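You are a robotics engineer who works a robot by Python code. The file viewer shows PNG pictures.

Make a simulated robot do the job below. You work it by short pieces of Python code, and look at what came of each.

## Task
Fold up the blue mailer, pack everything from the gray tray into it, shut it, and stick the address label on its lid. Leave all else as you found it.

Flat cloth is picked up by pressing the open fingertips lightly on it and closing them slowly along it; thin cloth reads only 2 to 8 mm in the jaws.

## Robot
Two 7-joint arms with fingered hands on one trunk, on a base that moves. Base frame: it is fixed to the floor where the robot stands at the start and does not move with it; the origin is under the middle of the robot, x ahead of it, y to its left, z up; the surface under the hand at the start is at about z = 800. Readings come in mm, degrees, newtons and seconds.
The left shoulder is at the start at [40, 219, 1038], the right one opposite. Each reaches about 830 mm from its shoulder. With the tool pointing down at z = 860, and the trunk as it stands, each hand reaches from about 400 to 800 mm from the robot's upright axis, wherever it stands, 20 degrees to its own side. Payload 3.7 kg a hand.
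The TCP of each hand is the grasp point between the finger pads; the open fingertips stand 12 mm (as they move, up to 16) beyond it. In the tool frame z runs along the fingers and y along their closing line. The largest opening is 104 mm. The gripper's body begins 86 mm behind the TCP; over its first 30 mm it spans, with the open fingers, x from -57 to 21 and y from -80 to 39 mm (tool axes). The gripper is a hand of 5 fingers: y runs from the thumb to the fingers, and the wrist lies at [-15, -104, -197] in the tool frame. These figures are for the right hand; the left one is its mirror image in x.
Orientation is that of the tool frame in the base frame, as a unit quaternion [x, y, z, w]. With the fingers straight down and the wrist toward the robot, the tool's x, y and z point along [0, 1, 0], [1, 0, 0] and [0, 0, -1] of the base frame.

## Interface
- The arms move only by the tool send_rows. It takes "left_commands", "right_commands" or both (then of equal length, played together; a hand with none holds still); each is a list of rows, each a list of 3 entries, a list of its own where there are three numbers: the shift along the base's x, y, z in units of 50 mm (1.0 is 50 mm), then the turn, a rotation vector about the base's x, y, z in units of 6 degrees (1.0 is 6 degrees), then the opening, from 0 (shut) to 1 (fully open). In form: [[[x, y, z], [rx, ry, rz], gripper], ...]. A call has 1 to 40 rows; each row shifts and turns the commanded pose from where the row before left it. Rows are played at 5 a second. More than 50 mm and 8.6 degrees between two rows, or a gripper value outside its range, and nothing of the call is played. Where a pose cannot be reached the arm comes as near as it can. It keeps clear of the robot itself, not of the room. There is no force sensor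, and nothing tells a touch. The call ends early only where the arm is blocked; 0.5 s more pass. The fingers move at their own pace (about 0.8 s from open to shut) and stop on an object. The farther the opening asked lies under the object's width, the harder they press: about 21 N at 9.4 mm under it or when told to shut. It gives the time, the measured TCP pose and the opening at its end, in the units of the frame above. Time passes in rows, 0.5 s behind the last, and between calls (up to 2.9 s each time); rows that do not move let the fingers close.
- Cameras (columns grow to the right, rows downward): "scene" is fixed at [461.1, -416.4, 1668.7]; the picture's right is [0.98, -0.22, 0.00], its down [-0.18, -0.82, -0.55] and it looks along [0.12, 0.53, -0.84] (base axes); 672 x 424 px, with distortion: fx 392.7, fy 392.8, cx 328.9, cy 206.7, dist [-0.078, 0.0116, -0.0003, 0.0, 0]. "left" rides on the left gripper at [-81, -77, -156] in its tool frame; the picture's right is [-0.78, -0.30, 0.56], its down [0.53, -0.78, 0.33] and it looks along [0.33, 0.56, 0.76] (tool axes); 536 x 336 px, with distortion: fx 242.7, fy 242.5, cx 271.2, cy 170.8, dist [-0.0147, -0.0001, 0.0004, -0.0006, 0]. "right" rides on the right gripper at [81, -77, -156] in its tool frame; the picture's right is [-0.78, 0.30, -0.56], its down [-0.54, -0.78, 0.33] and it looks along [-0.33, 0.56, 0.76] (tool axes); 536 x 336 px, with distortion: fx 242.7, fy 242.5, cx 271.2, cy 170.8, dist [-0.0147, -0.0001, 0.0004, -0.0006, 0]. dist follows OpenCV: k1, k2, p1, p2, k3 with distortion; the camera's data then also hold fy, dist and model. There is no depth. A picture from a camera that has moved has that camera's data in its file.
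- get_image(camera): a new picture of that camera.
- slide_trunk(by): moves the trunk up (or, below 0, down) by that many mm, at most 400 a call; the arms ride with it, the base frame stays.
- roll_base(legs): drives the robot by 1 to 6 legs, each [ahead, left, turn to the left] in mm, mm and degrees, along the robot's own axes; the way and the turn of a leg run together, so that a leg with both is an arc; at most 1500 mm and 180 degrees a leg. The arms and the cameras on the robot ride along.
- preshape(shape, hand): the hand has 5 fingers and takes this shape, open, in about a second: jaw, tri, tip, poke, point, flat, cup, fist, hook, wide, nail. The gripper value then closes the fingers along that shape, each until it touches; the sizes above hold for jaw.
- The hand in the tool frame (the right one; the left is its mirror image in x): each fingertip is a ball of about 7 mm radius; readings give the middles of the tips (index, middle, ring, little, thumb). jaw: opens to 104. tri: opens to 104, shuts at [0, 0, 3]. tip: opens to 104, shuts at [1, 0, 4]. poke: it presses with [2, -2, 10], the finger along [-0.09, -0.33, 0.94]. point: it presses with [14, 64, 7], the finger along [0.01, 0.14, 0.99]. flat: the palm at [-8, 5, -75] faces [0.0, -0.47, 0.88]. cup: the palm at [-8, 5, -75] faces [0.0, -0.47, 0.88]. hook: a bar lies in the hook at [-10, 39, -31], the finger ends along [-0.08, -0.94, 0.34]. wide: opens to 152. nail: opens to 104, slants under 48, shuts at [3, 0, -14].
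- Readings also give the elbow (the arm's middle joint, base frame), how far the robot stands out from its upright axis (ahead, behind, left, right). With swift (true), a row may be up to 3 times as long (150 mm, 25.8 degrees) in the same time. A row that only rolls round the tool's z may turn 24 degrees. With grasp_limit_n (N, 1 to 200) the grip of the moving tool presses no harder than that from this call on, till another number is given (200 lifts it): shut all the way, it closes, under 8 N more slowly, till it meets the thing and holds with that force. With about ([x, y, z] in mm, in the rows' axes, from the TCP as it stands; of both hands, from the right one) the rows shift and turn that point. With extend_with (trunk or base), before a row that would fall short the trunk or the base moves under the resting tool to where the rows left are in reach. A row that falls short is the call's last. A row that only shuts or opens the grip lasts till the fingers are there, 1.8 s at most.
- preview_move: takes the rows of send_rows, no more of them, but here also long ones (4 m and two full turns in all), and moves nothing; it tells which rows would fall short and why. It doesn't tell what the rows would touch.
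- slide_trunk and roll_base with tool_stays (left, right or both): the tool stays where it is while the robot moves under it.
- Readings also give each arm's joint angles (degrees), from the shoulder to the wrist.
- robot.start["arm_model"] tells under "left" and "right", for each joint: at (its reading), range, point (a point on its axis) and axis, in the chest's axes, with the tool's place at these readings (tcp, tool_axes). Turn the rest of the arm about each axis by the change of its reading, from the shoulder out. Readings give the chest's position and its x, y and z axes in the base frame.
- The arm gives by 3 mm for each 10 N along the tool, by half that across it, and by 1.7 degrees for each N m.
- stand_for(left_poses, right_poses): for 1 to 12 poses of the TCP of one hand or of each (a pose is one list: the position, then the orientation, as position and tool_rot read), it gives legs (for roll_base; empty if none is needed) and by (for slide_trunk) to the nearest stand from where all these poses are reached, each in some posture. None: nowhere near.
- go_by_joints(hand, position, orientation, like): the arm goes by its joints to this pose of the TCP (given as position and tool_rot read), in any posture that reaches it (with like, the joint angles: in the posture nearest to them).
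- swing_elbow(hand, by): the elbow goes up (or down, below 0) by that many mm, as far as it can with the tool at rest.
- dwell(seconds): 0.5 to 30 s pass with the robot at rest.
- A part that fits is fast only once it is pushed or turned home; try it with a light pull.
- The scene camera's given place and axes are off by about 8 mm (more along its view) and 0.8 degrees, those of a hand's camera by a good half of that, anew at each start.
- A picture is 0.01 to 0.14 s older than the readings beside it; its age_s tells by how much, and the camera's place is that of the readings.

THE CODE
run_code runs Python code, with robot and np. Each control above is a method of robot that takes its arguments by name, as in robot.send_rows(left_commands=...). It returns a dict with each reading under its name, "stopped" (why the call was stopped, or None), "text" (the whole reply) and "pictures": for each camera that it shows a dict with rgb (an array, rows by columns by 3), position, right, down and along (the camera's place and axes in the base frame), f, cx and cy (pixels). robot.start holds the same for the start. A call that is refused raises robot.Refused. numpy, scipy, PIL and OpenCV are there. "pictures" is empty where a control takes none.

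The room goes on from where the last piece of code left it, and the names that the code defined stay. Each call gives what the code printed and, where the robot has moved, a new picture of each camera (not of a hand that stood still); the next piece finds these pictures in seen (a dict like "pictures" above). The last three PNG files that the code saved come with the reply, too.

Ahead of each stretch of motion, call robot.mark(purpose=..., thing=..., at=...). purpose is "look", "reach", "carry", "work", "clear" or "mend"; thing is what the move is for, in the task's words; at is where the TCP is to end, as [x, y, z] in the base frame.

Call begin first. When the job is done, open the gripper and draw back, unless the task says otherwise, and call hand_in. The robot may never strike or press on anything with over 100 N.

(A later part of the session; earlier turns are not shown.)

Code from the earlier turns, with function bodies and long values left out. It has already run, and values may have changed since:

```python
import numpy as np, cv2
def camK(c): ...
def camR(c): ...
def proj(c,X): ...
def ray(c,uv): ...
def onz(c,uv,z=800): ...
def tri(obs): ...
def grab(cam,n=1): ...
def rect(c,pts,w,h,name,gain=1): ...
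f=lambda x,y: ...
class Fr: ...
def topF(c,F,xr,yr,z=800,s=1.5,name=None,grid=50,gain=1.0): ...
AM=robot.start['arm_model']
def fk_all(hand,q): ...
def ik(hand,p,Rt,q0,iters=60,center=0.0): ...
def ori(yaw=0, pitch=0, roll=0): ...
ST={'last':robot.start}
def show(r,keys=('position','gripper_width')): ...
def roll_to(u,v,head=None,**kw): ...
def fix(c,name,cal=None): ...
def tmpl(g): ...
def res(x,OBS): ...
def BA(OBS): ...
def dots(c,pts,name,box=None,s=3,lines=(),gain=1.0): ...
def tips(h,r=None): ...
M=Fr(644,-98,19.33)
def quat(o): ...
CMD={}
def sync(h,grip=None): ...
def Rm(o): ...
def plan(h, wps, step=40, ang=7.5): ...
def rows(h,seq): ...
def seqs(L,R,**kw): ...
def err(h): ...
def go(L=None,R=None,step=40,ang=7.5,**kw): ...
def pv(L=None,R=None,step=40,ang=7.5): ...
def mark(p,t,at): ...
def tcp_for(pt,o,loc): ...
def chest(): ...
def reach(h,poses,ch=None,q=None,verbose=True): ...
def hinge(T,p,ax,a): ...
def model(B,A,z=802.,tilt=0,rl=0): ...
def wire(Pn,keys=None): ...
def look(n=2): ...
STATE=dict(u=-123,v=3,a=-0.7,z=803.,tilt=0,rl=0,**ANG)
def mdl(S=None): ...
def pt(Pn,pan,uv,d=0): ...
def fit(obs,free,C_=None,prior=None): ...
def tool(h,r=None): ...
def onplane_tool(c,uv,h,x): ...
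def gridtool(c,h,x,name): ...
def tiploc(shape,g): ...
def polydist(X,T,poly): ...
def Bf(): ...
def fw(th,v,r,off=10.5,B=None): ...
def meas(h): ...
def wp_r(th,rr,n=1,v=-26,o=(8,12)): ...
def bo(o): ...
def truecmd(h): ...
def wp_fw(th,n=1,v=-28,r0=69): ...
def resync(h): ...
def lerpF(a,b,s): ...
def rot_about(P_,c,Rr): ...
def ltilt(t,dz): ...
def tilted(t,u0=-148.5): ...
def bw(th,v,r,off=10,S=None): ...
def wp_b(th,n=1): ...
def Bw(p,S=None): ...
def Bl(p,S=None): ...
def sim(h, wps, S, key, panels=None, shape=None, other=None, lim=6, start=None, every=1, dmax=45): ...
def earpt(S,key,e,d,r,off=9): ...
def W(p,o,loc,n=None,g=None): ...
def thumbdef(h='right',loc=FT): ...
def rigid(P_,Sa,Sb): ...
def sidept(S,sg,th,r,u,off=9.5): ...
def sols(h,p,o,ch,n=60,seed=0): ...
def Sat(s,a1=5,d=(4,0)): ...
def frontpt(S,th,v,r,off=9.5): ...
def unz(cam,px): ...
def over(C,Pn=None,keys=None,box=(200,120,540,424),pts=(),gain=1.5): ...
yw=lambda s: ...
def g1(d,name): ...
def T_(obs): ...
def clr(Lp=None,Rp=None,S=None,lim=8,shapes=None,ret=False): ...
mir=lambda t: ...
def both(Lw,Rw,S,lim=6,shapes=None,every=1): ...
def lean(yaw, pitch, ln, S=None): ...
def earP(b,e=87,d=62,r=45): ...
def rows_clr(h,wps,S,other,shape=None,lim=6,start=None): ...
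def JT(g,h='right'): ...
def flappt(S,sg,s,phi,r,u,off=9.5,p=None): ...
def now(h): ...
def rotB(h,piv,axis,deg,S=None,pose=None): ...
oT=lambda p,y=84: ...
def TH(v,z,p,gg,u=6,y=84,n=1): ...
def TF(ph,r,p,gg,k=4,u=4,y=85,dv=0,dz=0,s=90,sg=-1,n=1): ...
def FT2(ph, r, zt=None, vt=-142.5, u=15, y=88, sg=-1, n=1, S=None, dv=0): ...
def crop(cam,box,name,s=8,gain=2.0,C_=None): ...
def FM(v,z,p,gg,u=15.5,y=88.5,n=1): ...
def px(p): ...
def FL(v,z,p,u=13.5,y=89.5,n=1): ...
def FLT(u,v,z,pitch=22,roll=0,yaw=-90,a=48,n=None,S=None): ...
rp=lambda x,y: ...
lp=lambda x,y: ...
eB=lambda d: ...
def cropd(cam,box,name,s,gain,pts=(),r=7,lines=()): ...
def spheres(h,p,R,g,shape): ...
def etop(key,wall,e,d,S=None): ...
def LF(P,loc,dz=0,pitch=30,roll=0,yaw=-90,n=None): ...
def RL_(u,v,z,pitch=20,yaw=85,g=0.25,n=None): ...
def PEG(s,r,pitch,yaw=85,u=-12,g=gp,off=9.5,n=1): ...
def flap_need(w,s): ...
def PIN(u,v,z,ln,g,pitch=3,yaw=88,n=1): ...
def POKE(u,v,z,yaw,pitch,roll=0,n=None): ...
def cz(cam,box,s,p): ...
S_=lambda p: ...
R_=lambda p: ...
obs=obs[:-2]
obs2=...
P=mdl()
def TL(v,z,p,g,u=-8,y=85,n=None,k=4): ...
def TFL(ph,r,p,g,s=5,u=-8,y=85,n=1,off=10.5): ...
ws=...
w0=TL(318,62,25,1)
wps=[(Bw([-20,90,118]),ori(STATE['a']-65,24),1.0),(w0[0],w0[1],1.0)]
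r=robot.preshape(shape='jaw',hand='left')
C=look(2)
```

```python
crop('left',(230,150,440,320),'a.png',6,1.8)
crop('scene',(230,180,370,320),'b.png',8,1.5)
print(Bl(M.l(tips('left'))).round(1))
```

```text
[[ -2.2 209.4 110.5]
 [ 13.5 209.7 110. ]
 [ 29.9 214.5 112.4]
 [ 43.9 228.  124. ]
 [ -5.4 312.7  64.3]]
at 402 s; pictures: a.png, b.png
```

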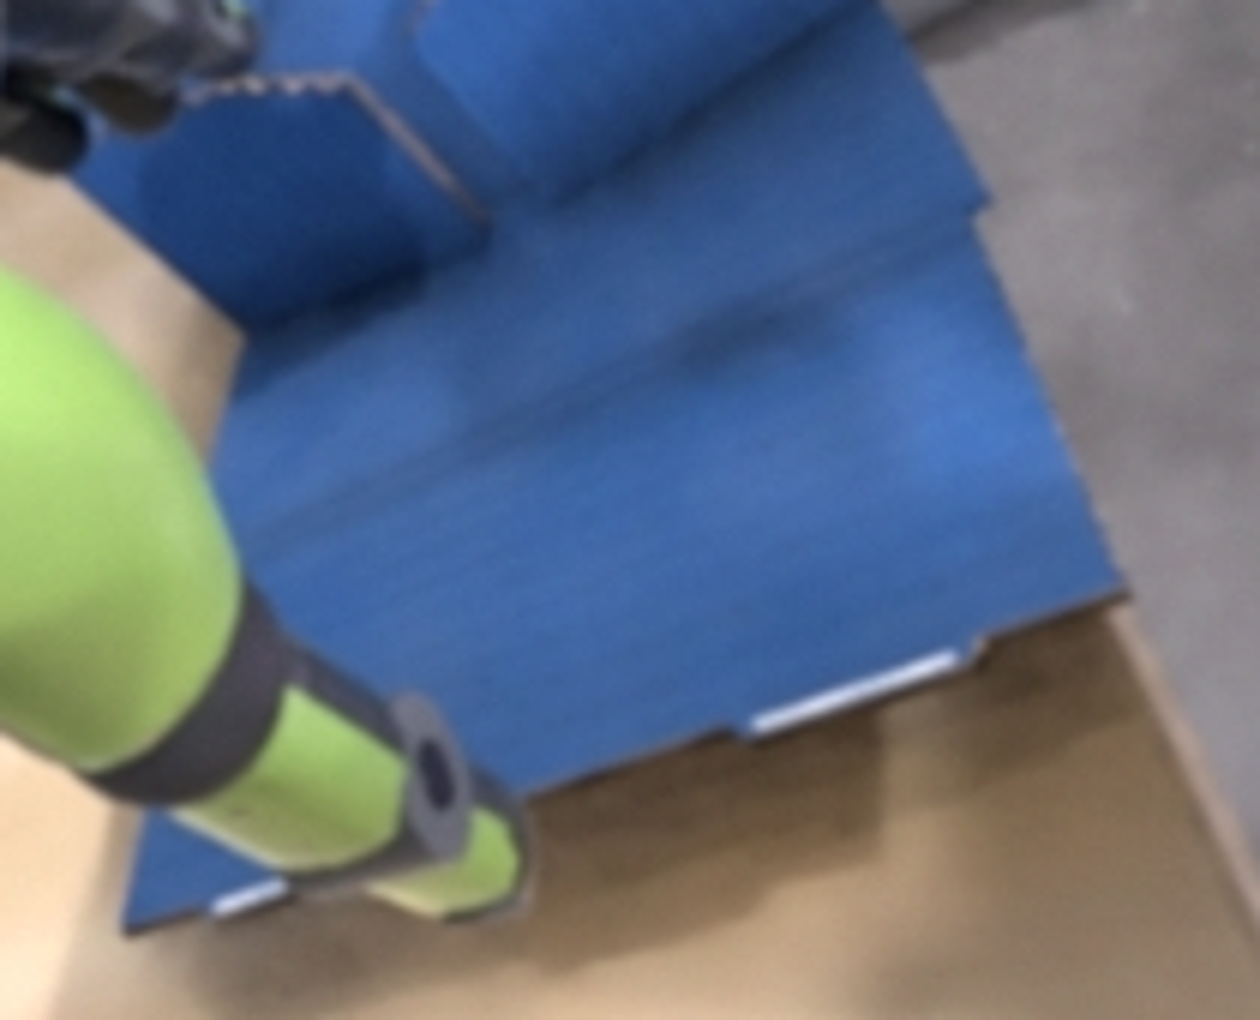

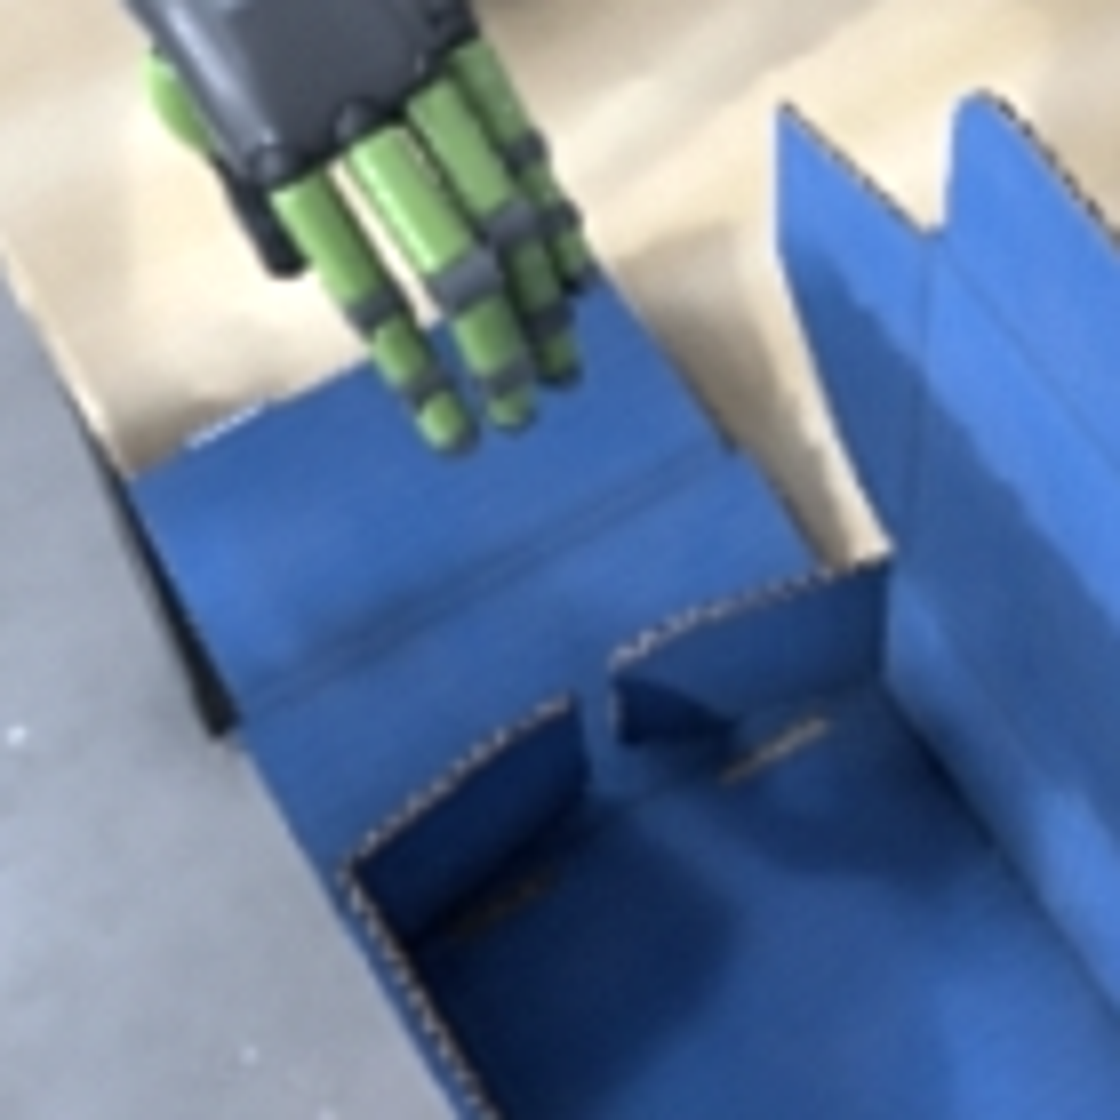

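```python
L_=lambda p:cz('left',(230,150),6,p)
obs=[('left','iL',(-80,292.7),L_((1127,581))),('left','iL',(80,292.7),L_((125,925))),('left','sL',(-85.5,210),L_((990,203))),('left','base',(85.5,131.5),L_((245,340))),
('left','eBL',(146,210),L_((352,82))),('left','eFL',(-146,210),L_((418,40))),
('scene','iL',(-80,292.7),S_((128,485))),('scene','sL',(85.5,210),S_((745,455))),('scene','sL',(-85.5,210),S_((236,720))),('scene','f',(-163,129),S_((345,872))),
('scene','dL',(300,189.6),S_((783,104))),('scene','lid',(330,121),S_((935,236))),('scene','b',(163,129),S_((888,560))),
('scene','eBL',(146,210),S_((610,666))),('scene','eFL',(-146,210),S_((573,698))),('scene','base',(45.3,125.6),S_((776,750))),('scene','f',(-85.5,-129),(494,1008)),
('left','dL',(300,189.6),(303,308)),('left','lid',(330,121),(320,190)),('left','f',(-163,-129),(764,124))]
fit(obs,['u','v','a','sL','iL','eFL','eBL','b','f','lid','dL'])
X,e=tri([(C['left'],unz('left',L_((1127,581)))),(C['scene'],unz('scene',S_((128,485))))]); print('front corner',Bl(M.l(X)).round(1),e)
X,e=tri([(C['left'],unz('left',L_((990,203)))),(C['scene'],unz('scene',S_((236,720))))]); print('wall corner',Bl(M.l(X)).round(1),e)
P=mdl(); print('flap tip B',Bl(pt(P,'iL',(0,292.7))).round(1),'wall top',Bl(pt(P,'sL',(0,210))).round(1))
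```

```text
{'u': -126.4, 'v': -38.2, 'a': 0.4, 'sL': 6.5, 'iL': 6.0, 'eFL': 76.0, 'eBL': 73.7, 'b': 91.1, 'f': 90.9, 'lid': -3.0, 'dL': -1.8} res [0.3 0.2 0.5 1.6 0.7 2.6 0.5 0.7 1.7 1.  0.6 0.9 0.6 1.2 1.2 0.2 2.1 3.2
 0.7 0.3]
front corner [-79.3 290.5  25.1] [array([-0.8,  0.2]), array([-0.2,  0.1])]
wall corner [-85.5 212.4  10.1] [array([-0.6,  0.2]), array([-0.2,  0.1])]
flap tip B [ -0.  290.3  24.8] wall top [  0.  209.5   7.4]
at 402 s; pictures: none, as the robot has not moved
```

```python
A_=[TL(309,34,25,.6,n=1),TL(303,15,25,.5,n=1),TL(294,12.5,25,.5,n=1),TL(290,22,25,.5,n=1),TL(285,37,24,.5,n=1),TL(277,51,23,.5,n=1)]
B_=[TFL(52,72,21,.5),TFL(68,69,19,.5),TFL(85,66,18,.5),TFL(102,64,18,.5),TFL(118,62,18,.5),TFL(133,60,18,.5),TFL(147,58,18,.5),TFL(159,57,18,.5)]
for w in B_: print(Bl(w[0]+Rm(w[1])@JT(.5,'left')[4]).round(1))
S=sim('left',A_+B_,dict(STATE,sL=6),'iL',shape='jaw',other=CMD['right'],lim=8)
```

```text
[ -8.  263.3  63.4]
[ -8.  245.   72.3]
[ -8.  224.6  76.1]
[ -8.  204.7  75. ]
[ -8.  187.6  68.9]
[ -8.  174.2  59.5]
[ -8.  164.7  48.2]
[ -8.  158.4  37.6]
0 iL 6 iL thumb d14 [-8, 313, 6] | 
1 iL 6 iL thumb d6 [-8, 303, -11] | l:DISP 28 wrist
2 iL 6 iL thumb d0 [-8, 300, -7] | l:table 8 thumb | l:DISP 28 wrist
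3 iL 15 iL thumb d1 [-8, 297, -10] | 
4 iL 26 iL thumb d1 [-8, 297, -11] | 
5 iL 37 iL thumb d1 [-8, 297, -11] | 
6 iL 51 iL thumb d1 [-8, 287, -11] | 
7 iL 67 iL thumb d1 [-8, 284, -11] | 
8 iL 84 iL thumb d0 [-8, 281, -11] | 
9 iL 102 iL thumb d1 [-8, 279, -11] | 
10 iL 118 iL thumb d0 [-8, 277, -11] | 
11 iL 133 iL thumb d0 [-8, 275, -11] | 
12 iL 148 iL thumb d1 [-8, 273, -11] | l:eFL thumb6
13 iL 160 iL thumb d1 [-8, 272, -11] | l:eFL thumb-0
at 402 s; pictures: none, as the robot has not moved
```

```python
mark('work','left side flap of the mailer',B_[-1][0])
r=go(L=A_+B_[:3])
STATE.update(iL=84)
C=look(2); over(C)
```

```text
t 404.8 stopped None base [-3.9, -332.2, 18.8] chest [-1.9, -331.2, 1035.3]
  left M [-131.2  154.6  890.3] w 58.1 jaw q [64, 33, -35, 69, 102, -89, -57]
  right M [-121.9 -171.5  832.1] w 9.7 jaw q [74, 30, -56, 60, 102, -89, -68]
  err left [ 1.6 -0.4 -1.2] [-0.   0.1  0.2] tips [[-134.8, 121.9, 897.3], [-116.5, 123.2, 896.5], [-133.8, 192.9, 874.4]]
at 405 s; pictures: scene, left, a.png, b.png, c.png
```

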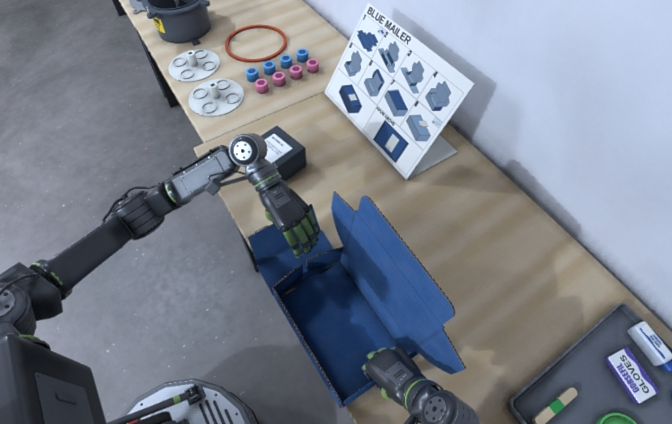

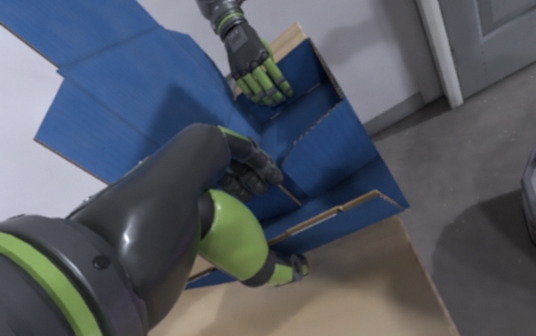

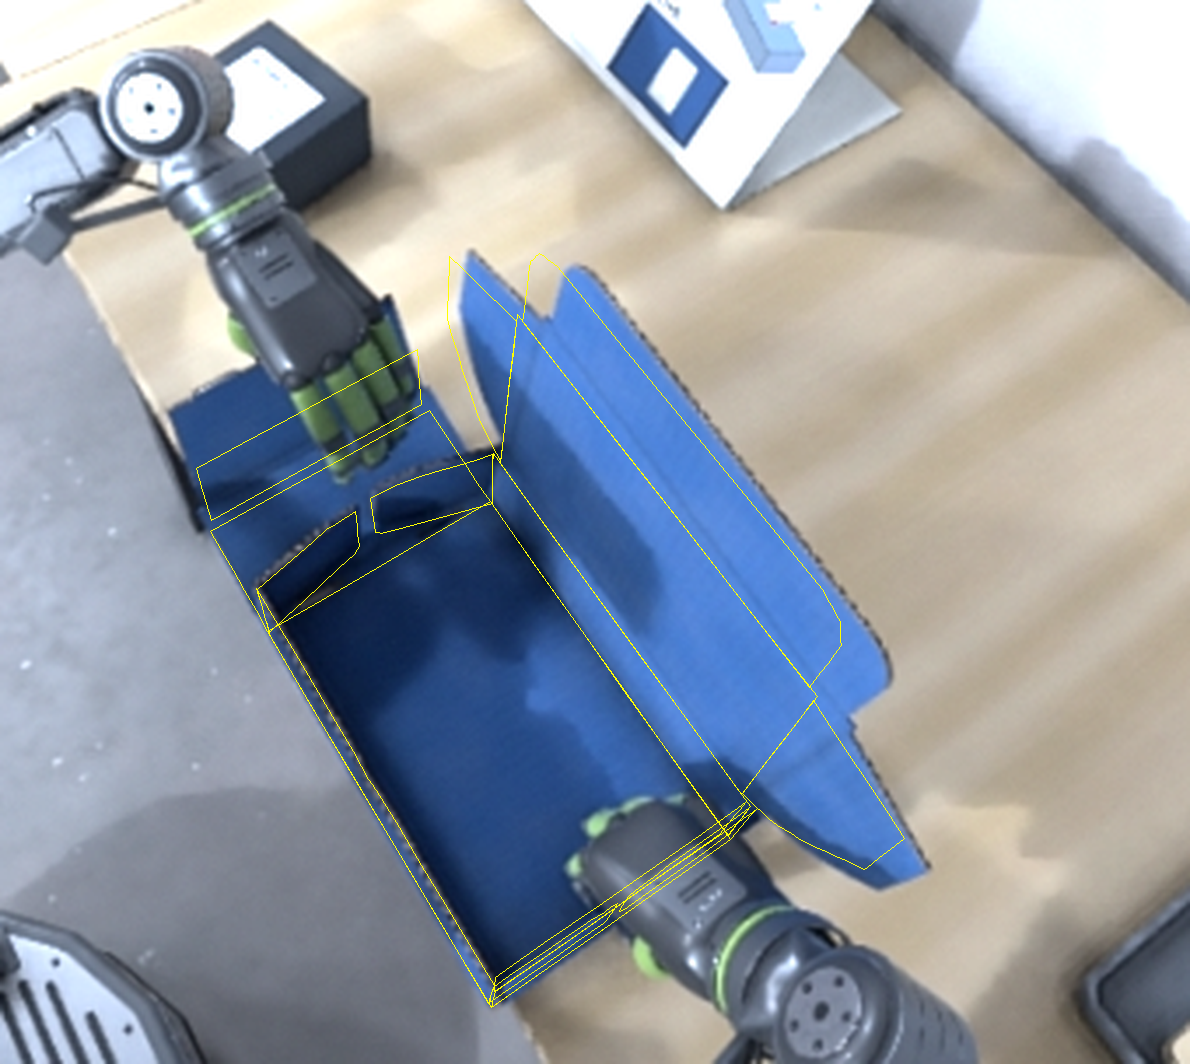

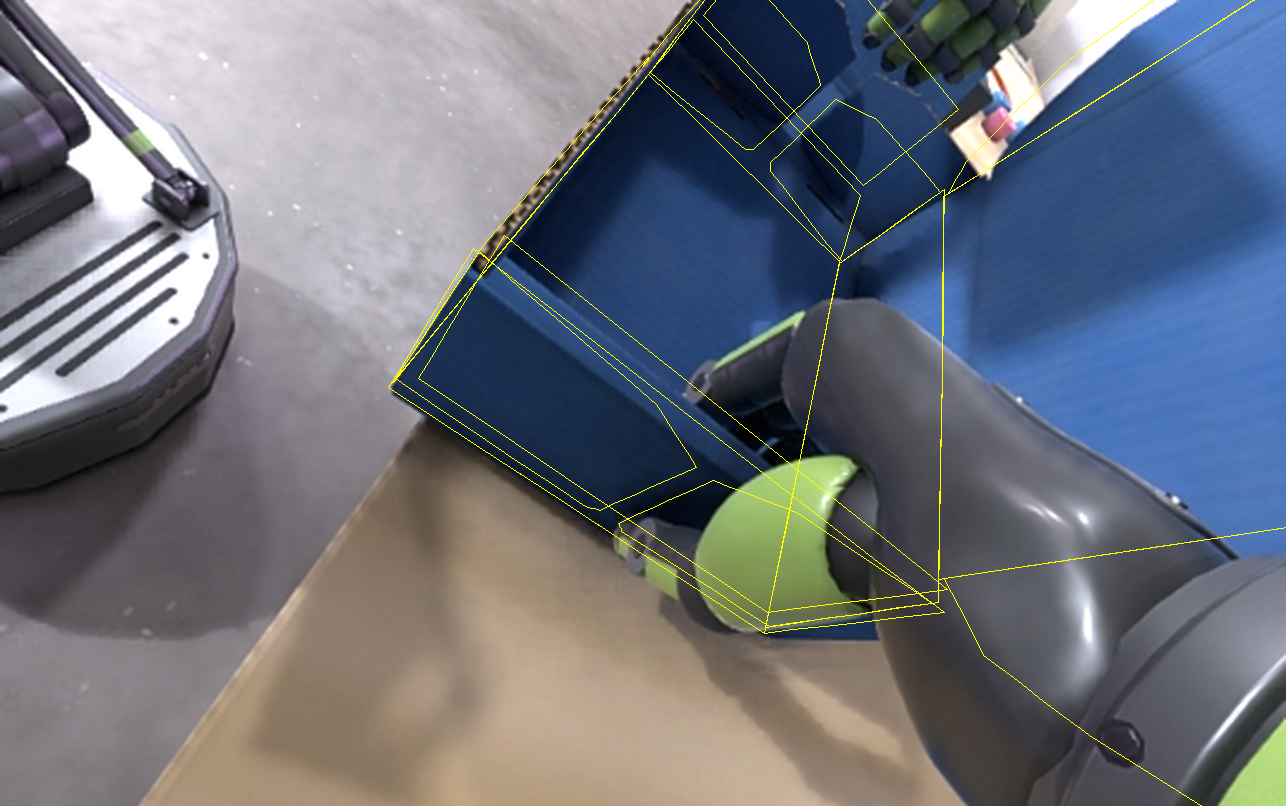

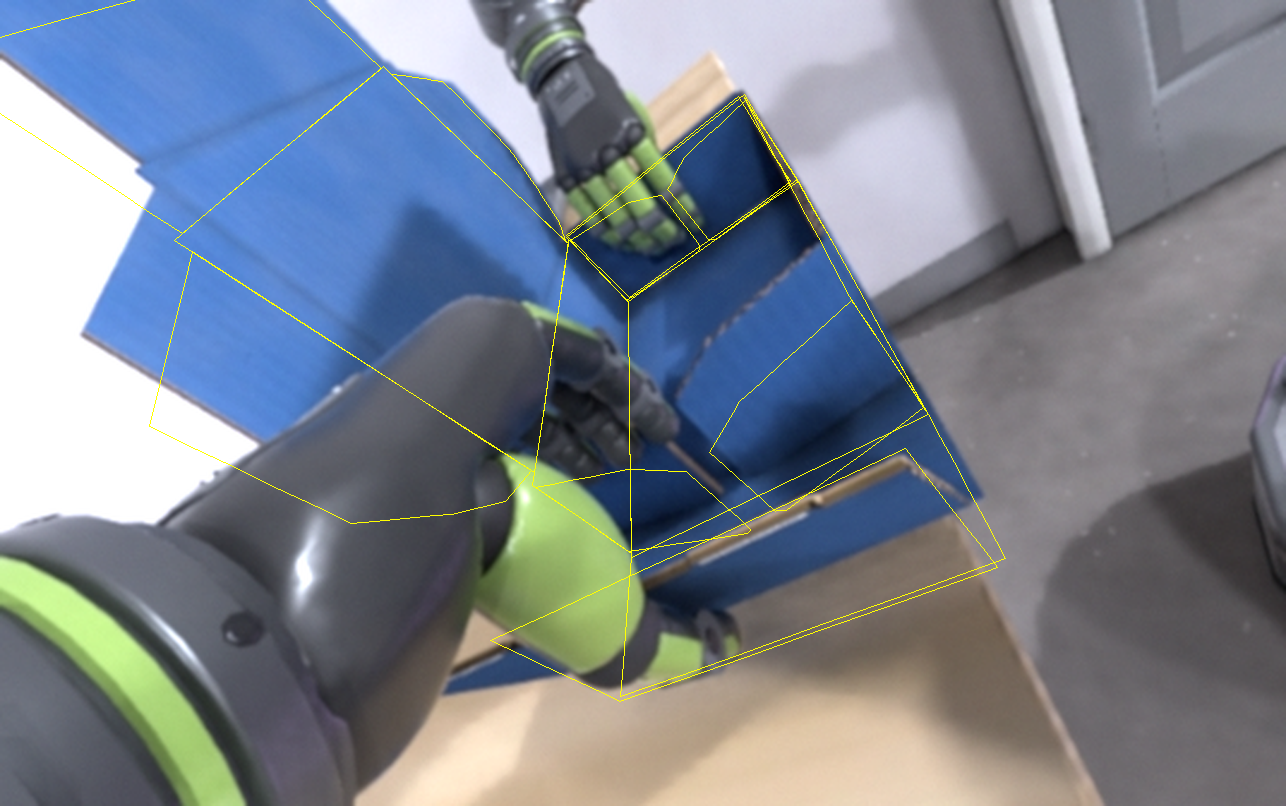

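```python
obs=[('left','iL',(-80,292.7),(905,458)),('left','sL',(-85.5,210),(983,496)),('left','dL',(300,189.6),(82,334)),('left','lid',(330,121),(137,170)),('left','f',(-163,-129),(740,92)),('left','eFL',(-146,210),(678,402)),
('scene','iL',(-80,292.7),(169,410)),('scene','iL',(80,292.7),(388,297)),('scene','dL',(300,189.6),(471,251)),('scene','lid',(330,121),(550,318)),('scene','dR',(300,-189.6),(930,868)),('scene','lid',(330,-121),(855,722)),('scene','f',(-85.5,-129),(494,1008)),('scene','b',(163,129),(495,448)),
('right','b',(163,129),(985,175)),('right','f',(-85.5,-129),(392,387)),('right','eFL',(-146,210),(853,50)),('right','eBL',(146,210),(880,75))]
STATE.update(rl=6,z=815,iL=50,sL=10)
fit(obs,['u','v','a','z','rl','sL','iL','eFL','eBL','b','f','lid','dL','dR'])
over(C); P=mdl()
for n,k in [('hinge',pt(P,'base',(0,131.5))),('Rhinge',pt(P,'base',(0,-131.5))),('wall top',pt(P,'sL',(0,210))),('flap tip',pt(P,'iL',(0,292.7)))]: print(n,Bl(k).round(1))
print(Bl(M.l(tips('left'))).round(1))
```

```text
{'u': -126.6, 'v': -40.0, 'a': 1.0, 'z': 814.1, 'rl': 4.6, 'sL': 9.5, 'iL': 54.5, 'eFL': 76.0, 'eBL': 83.0, 'b': 86.8, 'f': 89.9, 'lid': 1.9, 'dL': -1.6, 'dR': 0.4} res [1.1 3.  0.1 1.5 0.5 0.7 2.7 1.1 0.6 1.  0.8 0.9 1.  3.6 0.9 1.1 0.1 1.9]
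hinge [ -0.  131.1  22.1]
Rhinge [   0.  -131.1    1.1]
wall top [ -0.  207.2  41.1]
flap tip [  0.  240.  116.3]
[[ -5.5 162.1  94.8]
 [ 12.8 163.   94. ]
 [ 28.7 165.8  97.3]
 [ 43.7 168.4 110.2]
 [ -3.3 233.   71.9]]
at 405 s; pictures: a.png, b.png, c.png
```

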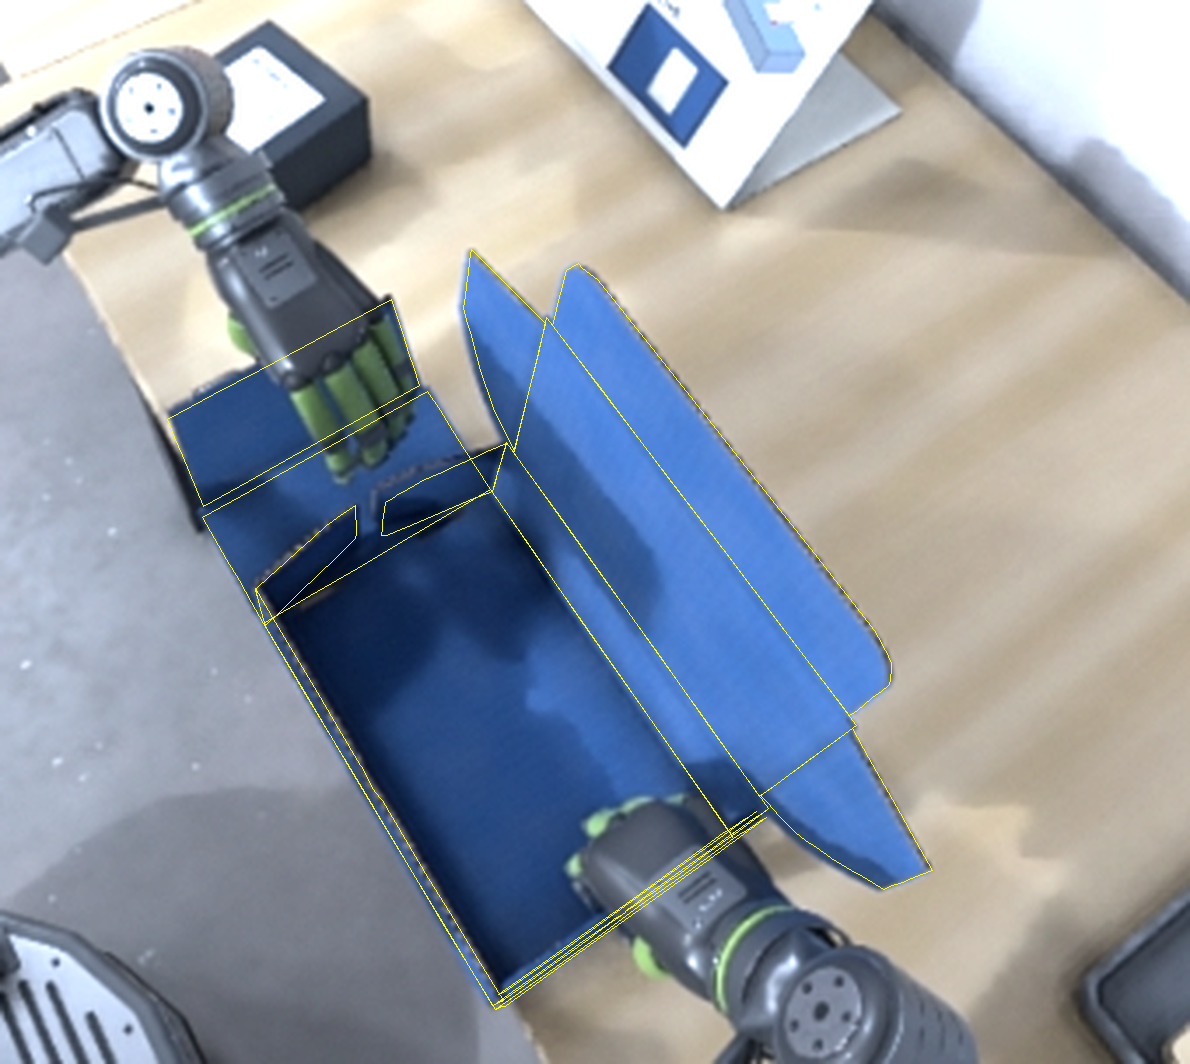

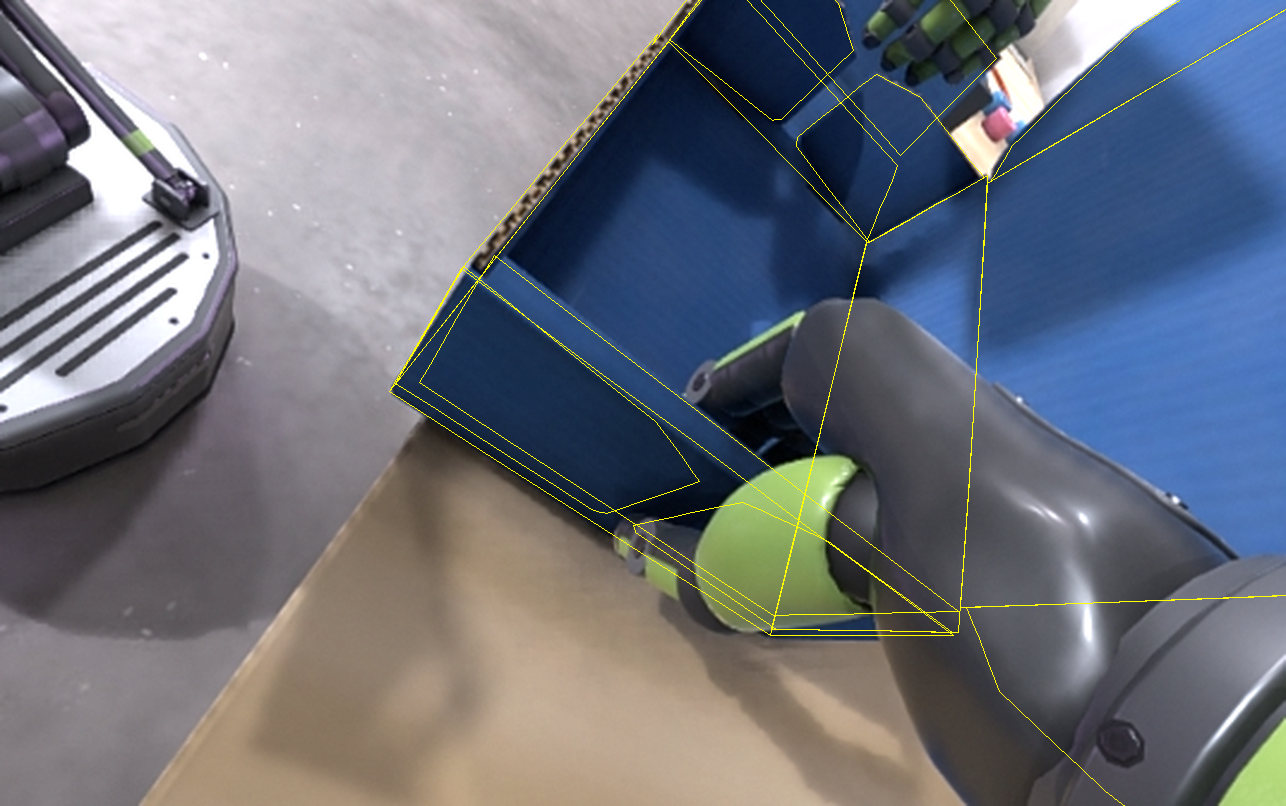

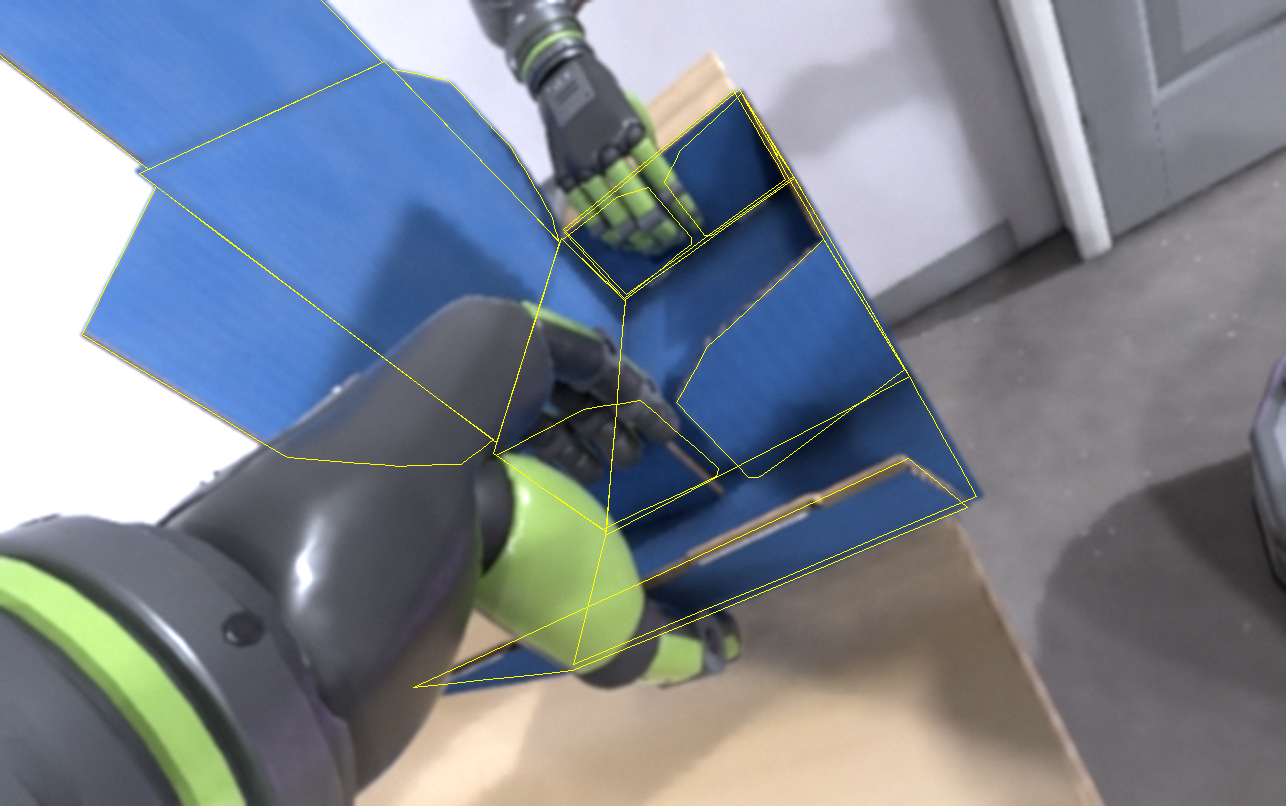

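```python
print(np.array(ST['last']['left_fingertips']).round(1).tolist(), JT(.5,'left').round(1).tolist())
S0=dict(STATE); STATE.update(z=801,rl=0,v=-38.5,a=0.6,eBL=75,eFL=76,b=89.5,lid=-1,sL=7)
def TW(s,ph,p,g,r=32,dfl=6,u=-6,y=86): return TFL(ph,r,p,g,s=s,u=u,y=y,off=10-dfl)
st=[(Bw([-6,0,0])*0,)]
A1=[TL(225,58,15,.42,u=-6,y=86,n=1),TW(7,72,10,.35),TW(7,83,5,.42),TW(7,94,0,.5)]
for w,(s,ph) in zip(A1,[(7,62),(7,72),(7,83),(7,94)]):
    T=np.array([Bl(w[0]+Rm(w[1])@t) for t in JT(w[2],'left')]); print(T[[0,1,2,4]].round().tolist())
    print('   ',[x for x in clr(w[:3],CMD['right'],dict(STATE,sL=s,iL=ph),10,None,True) if x.startswith('l:')])
```

```text
[[-6.7, 32.7, 3.3], [11.6, 33.0, 4.2], [27.7, 32.6, 0.6], [42.8, 35.3, -12.1], [1.2, -41.4, 3.2]] [[-6.0, 33.0, 3.5], [11.0, 33.0, 4.0], [27.5, 34.0, 0.0], [42.5, 33.5, -15.5], [-0.0, -34.0, 2.5]]
[[-8.0, 168.0, 72.0], [9.0, 169.0, 72.0], [25.0, 170.0, 76.0], [-6.0, 225.0, 58.0]]
    ['l:iL thenar9,thumbP-7,thumb-7']
[[-8.0, 173.0, 51.0], [9.0, 174.0, 51.0], [25.0, 175.0, 55.0], [-6.0, 224.0, 43.0]]
    ['l:eBL middle8', 'l:iL thenar-5,thumbP-4,thumb-6']
[[-8.0, 159.0, 49.0], [9.0, 160.0, 49.0], [25.0, 161.0, 53.0], [-6.0, 218.0, 45.0]]
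    ['l:eFL index-2,middle10', 'l:eBL index9,middle-6,ring-2,little9', 'l:iL thenar-3,thumbP-1,thumb-6']
[[-7.0, 144.0, 45.0], [10.0, 145.0, 44.0], [26.0, 145.0, 48.0], [-6.0, 211.0, 46.0]]
    ['l:eFL index-3,middle10', 'l:eBL index9,middle-3,ring-8,little-8', 'l:iL thenar-1,thumbP1,thumb-7']
at 405 s; pictures: none, as the robot has not moved
```

```python
A1=[TL(226,58,15,.42,u=-5,y=88,n=1),TW(7,72,10,.35,u=-5,y=91),TW(7,83,5,.42,u=-5,y=93),TW(7,94,0,.5,u=-5,y=93)]
mark('work','left ears and side flap of the mailer',A1[-1][0])
r=go(L=A1)
STATE.update(iL=94,eFL=92,eBL=95)
C=look(2); over(C); print(Bl(M.l(tips('left'))).round(1))
```

```text
t 406.2 stopped None base [-3.8, -332.2, 18.8] chest [-0.7, -331.3, 1036.1]
  left M [-134.1  136.3  849.5] w 57.5 jaw q [70, 28, -46, 67, 92, -94, -59]
  right M [-121.9 -171.8  832.4] w 9.0 jaw q [74, 30, -56, 60, 102, -89, -68]
  err left [ 1.2 -2.3 -1. ] [ 0.2 -0.2 -0. ] tips [[-142.1, 103.9, 846.1], [-123.8, 102.8, 845.2], [-131.6, 176.4, 846.7]]
[[-14.  142.5  43.6]
 [  4.2 141.3  42.7]
 [ 20.3 140.8  46.4]
 [ 35.2 137.3  59.1]
 [ -2.7 214.9  44.2]]
at 406 s; pictures: scene, left, a.png, b.png, c.png
```

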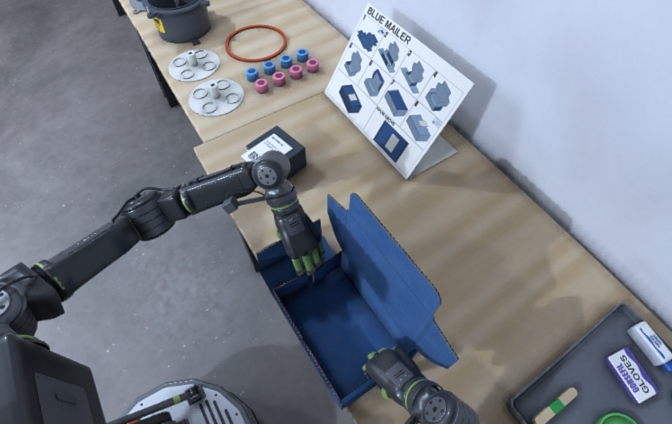

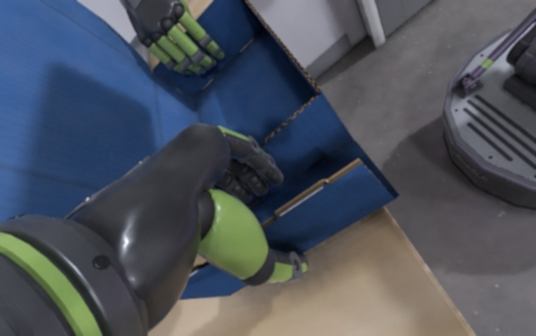

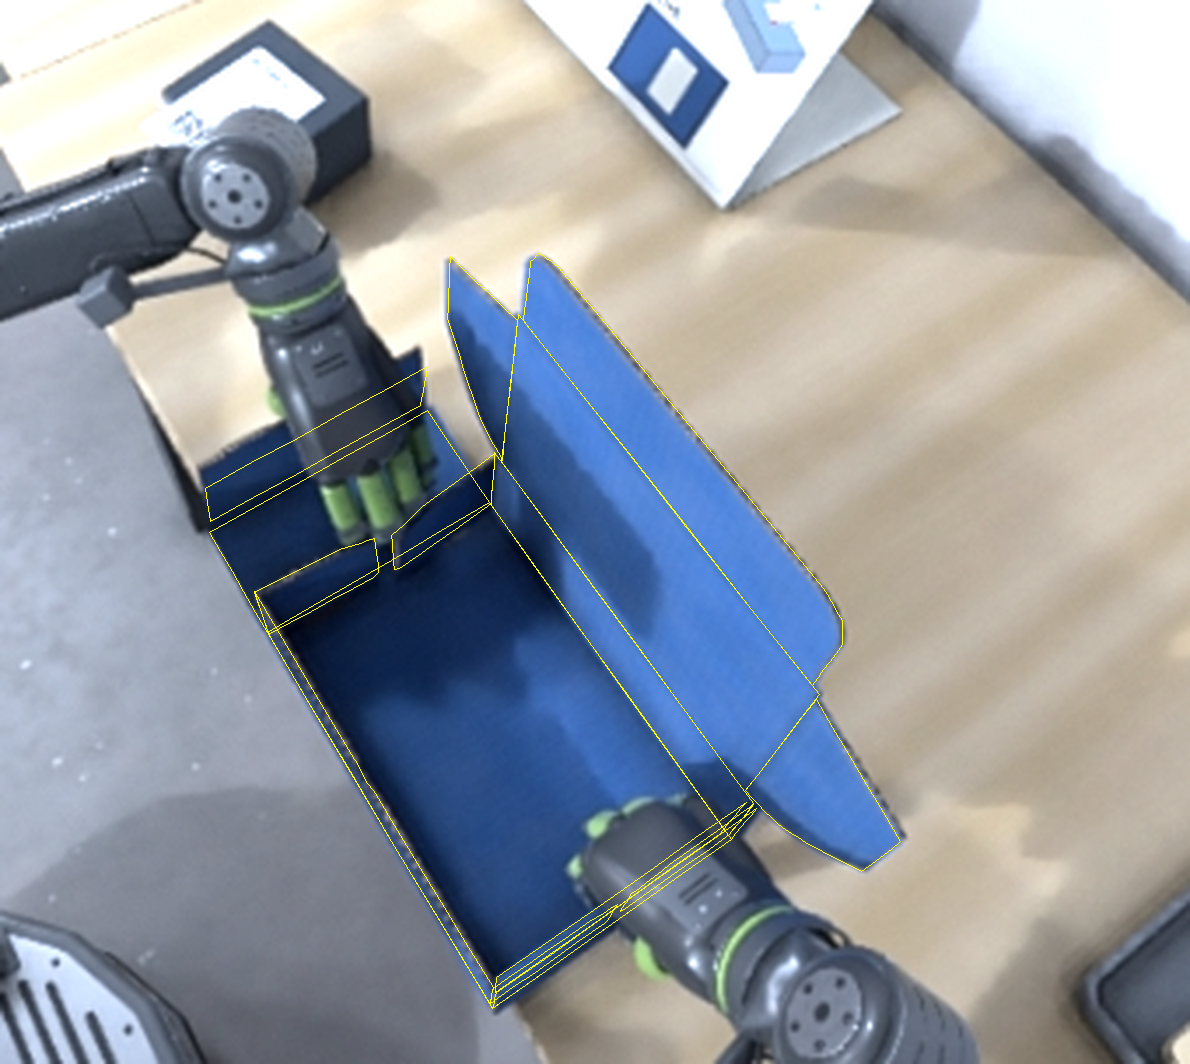

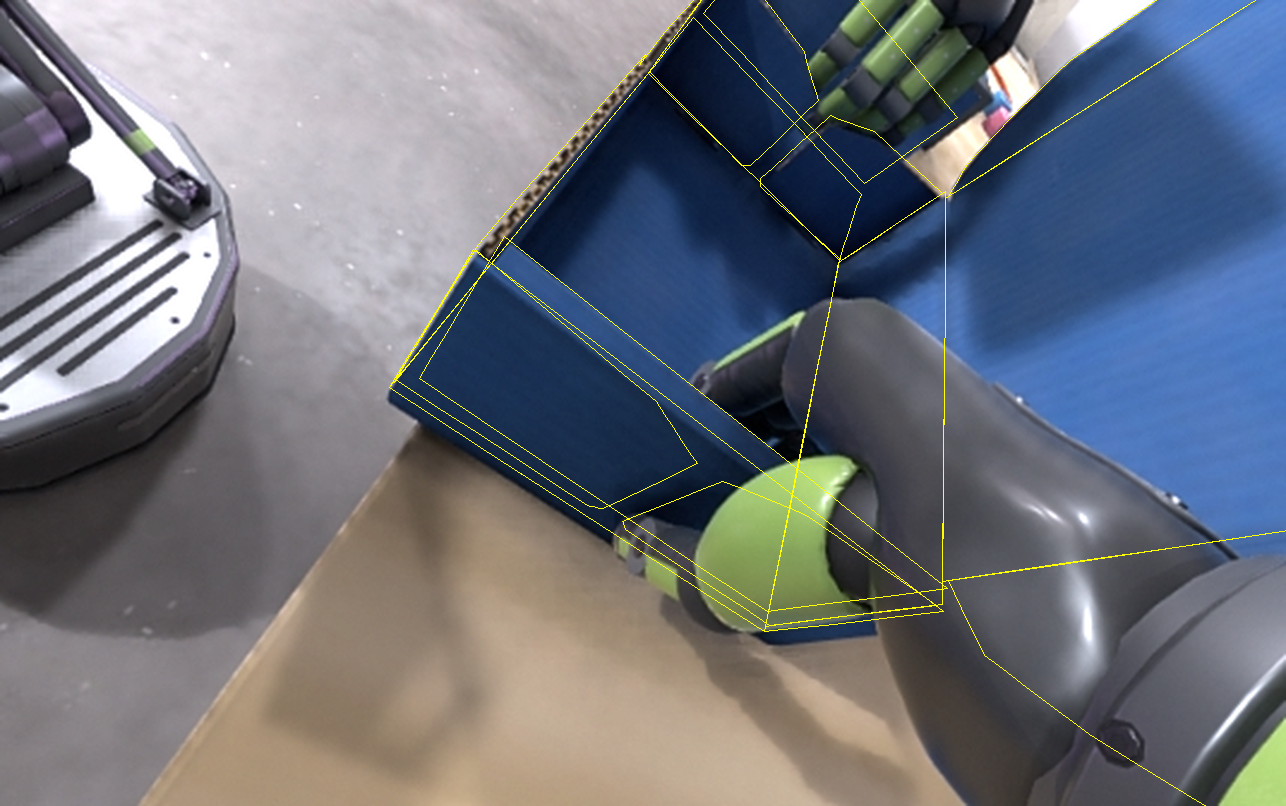

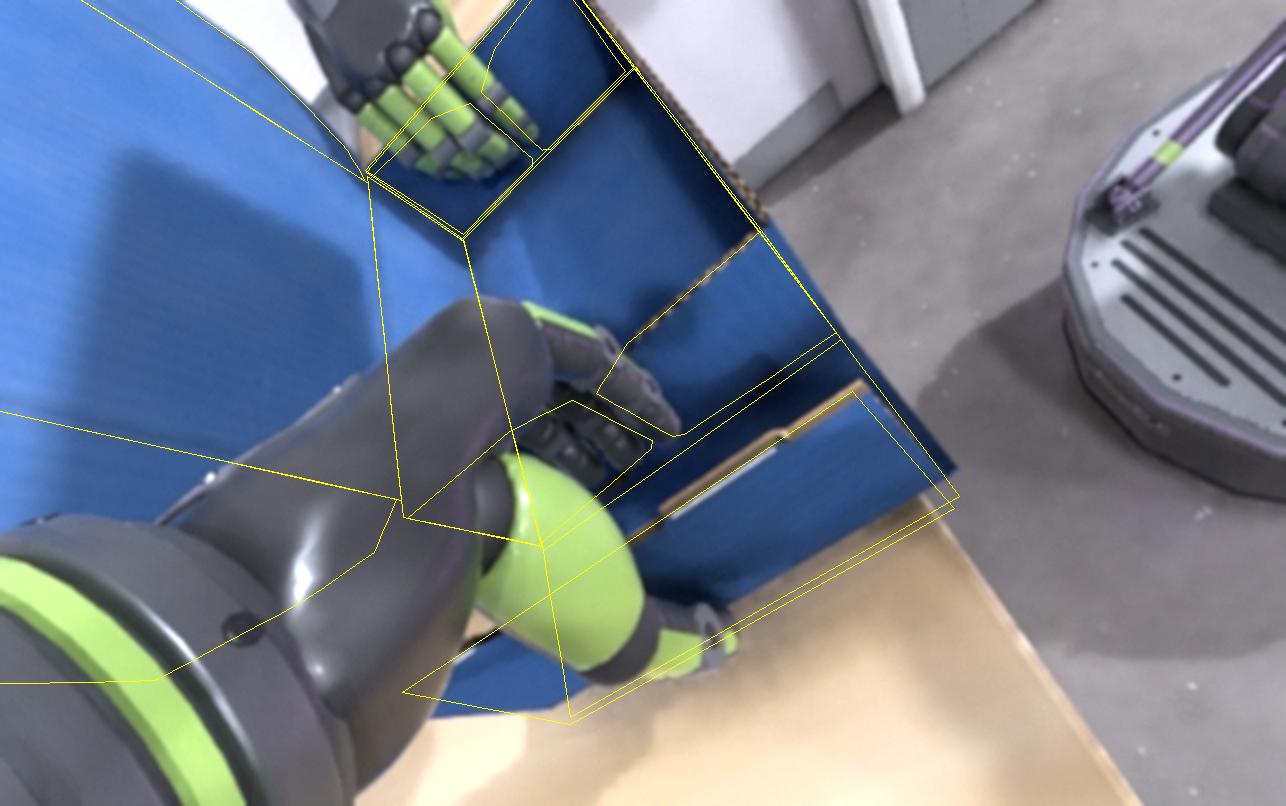

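```python
obs=[('left','iL',(-80,292.7),(862,381)),('left','sL',(-85.5,210),(958,468)),('left','f',(-163,129),(762,222)),
('scene','iL',(-80,292.7),(200,467)),('scene','iL',(80,292.7),(420,348)),('scene','dL',(300,189.6),(449,258)),('scene','lid',(330,121),(518,316)),('scene','dR',(300,-189.6),(905,836)),('scene','lid',(330,-121),(817,693)),('scene','f',(-85.5,-129),(494,1011)),('scene','b',(163,129),(492,455)),
('right','b',(163,129),(945,195)),('right','f',(-85.5,-129),(390,396)),('right','eFL',(-146,210),(818,100)),('right','eBL',(146,210),(830,116))]
fit(obs,['u','v','a','sL','iL','eFL','eBL','b','f','lid','dL','dR'])
P=mdl()
for n,k in [('wall top',pt(P,'sL',(0,210))),('flap tip',pt(P,'iL',(0,292.7)))]: print(n,Bl(k).round(1))
def onflap(X,n='iL'):
    q=np.linalg.inv(mdl()['T'+n])@[*X,1]; return np.array([q[0],abs(q[1])-216.5,-q[2]]).round(1)
print('thumb on flap (u,rho,off)',onflap(M.l(tips('left'))[4]))
over(C)
```

```text
{'u': -127.3, 'v': -39.9, 'a': 1.3, 'sL': 15.8, 'iL': 77.1, 'eFL': 91.3, 'eBL': 97.1, 'b': 88.3, 'f': 90.4, 'lid': 0.7, 'dL': -2.9, 'dR': -0.8} res [0.1 2.2 2.1 2.6 1.2 0.2 0.8 0.6 1.2 1.2 0.8 1.8 3.1 1.4 0.2]
wall top [  0.  207.   19.9]
flap tip [  0.  207.  101.3]
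thumb on flap (u,rho,off) [ 0.5 18.8  6.5]
at 406 s; pictures: a.png, b.png, c.png
```

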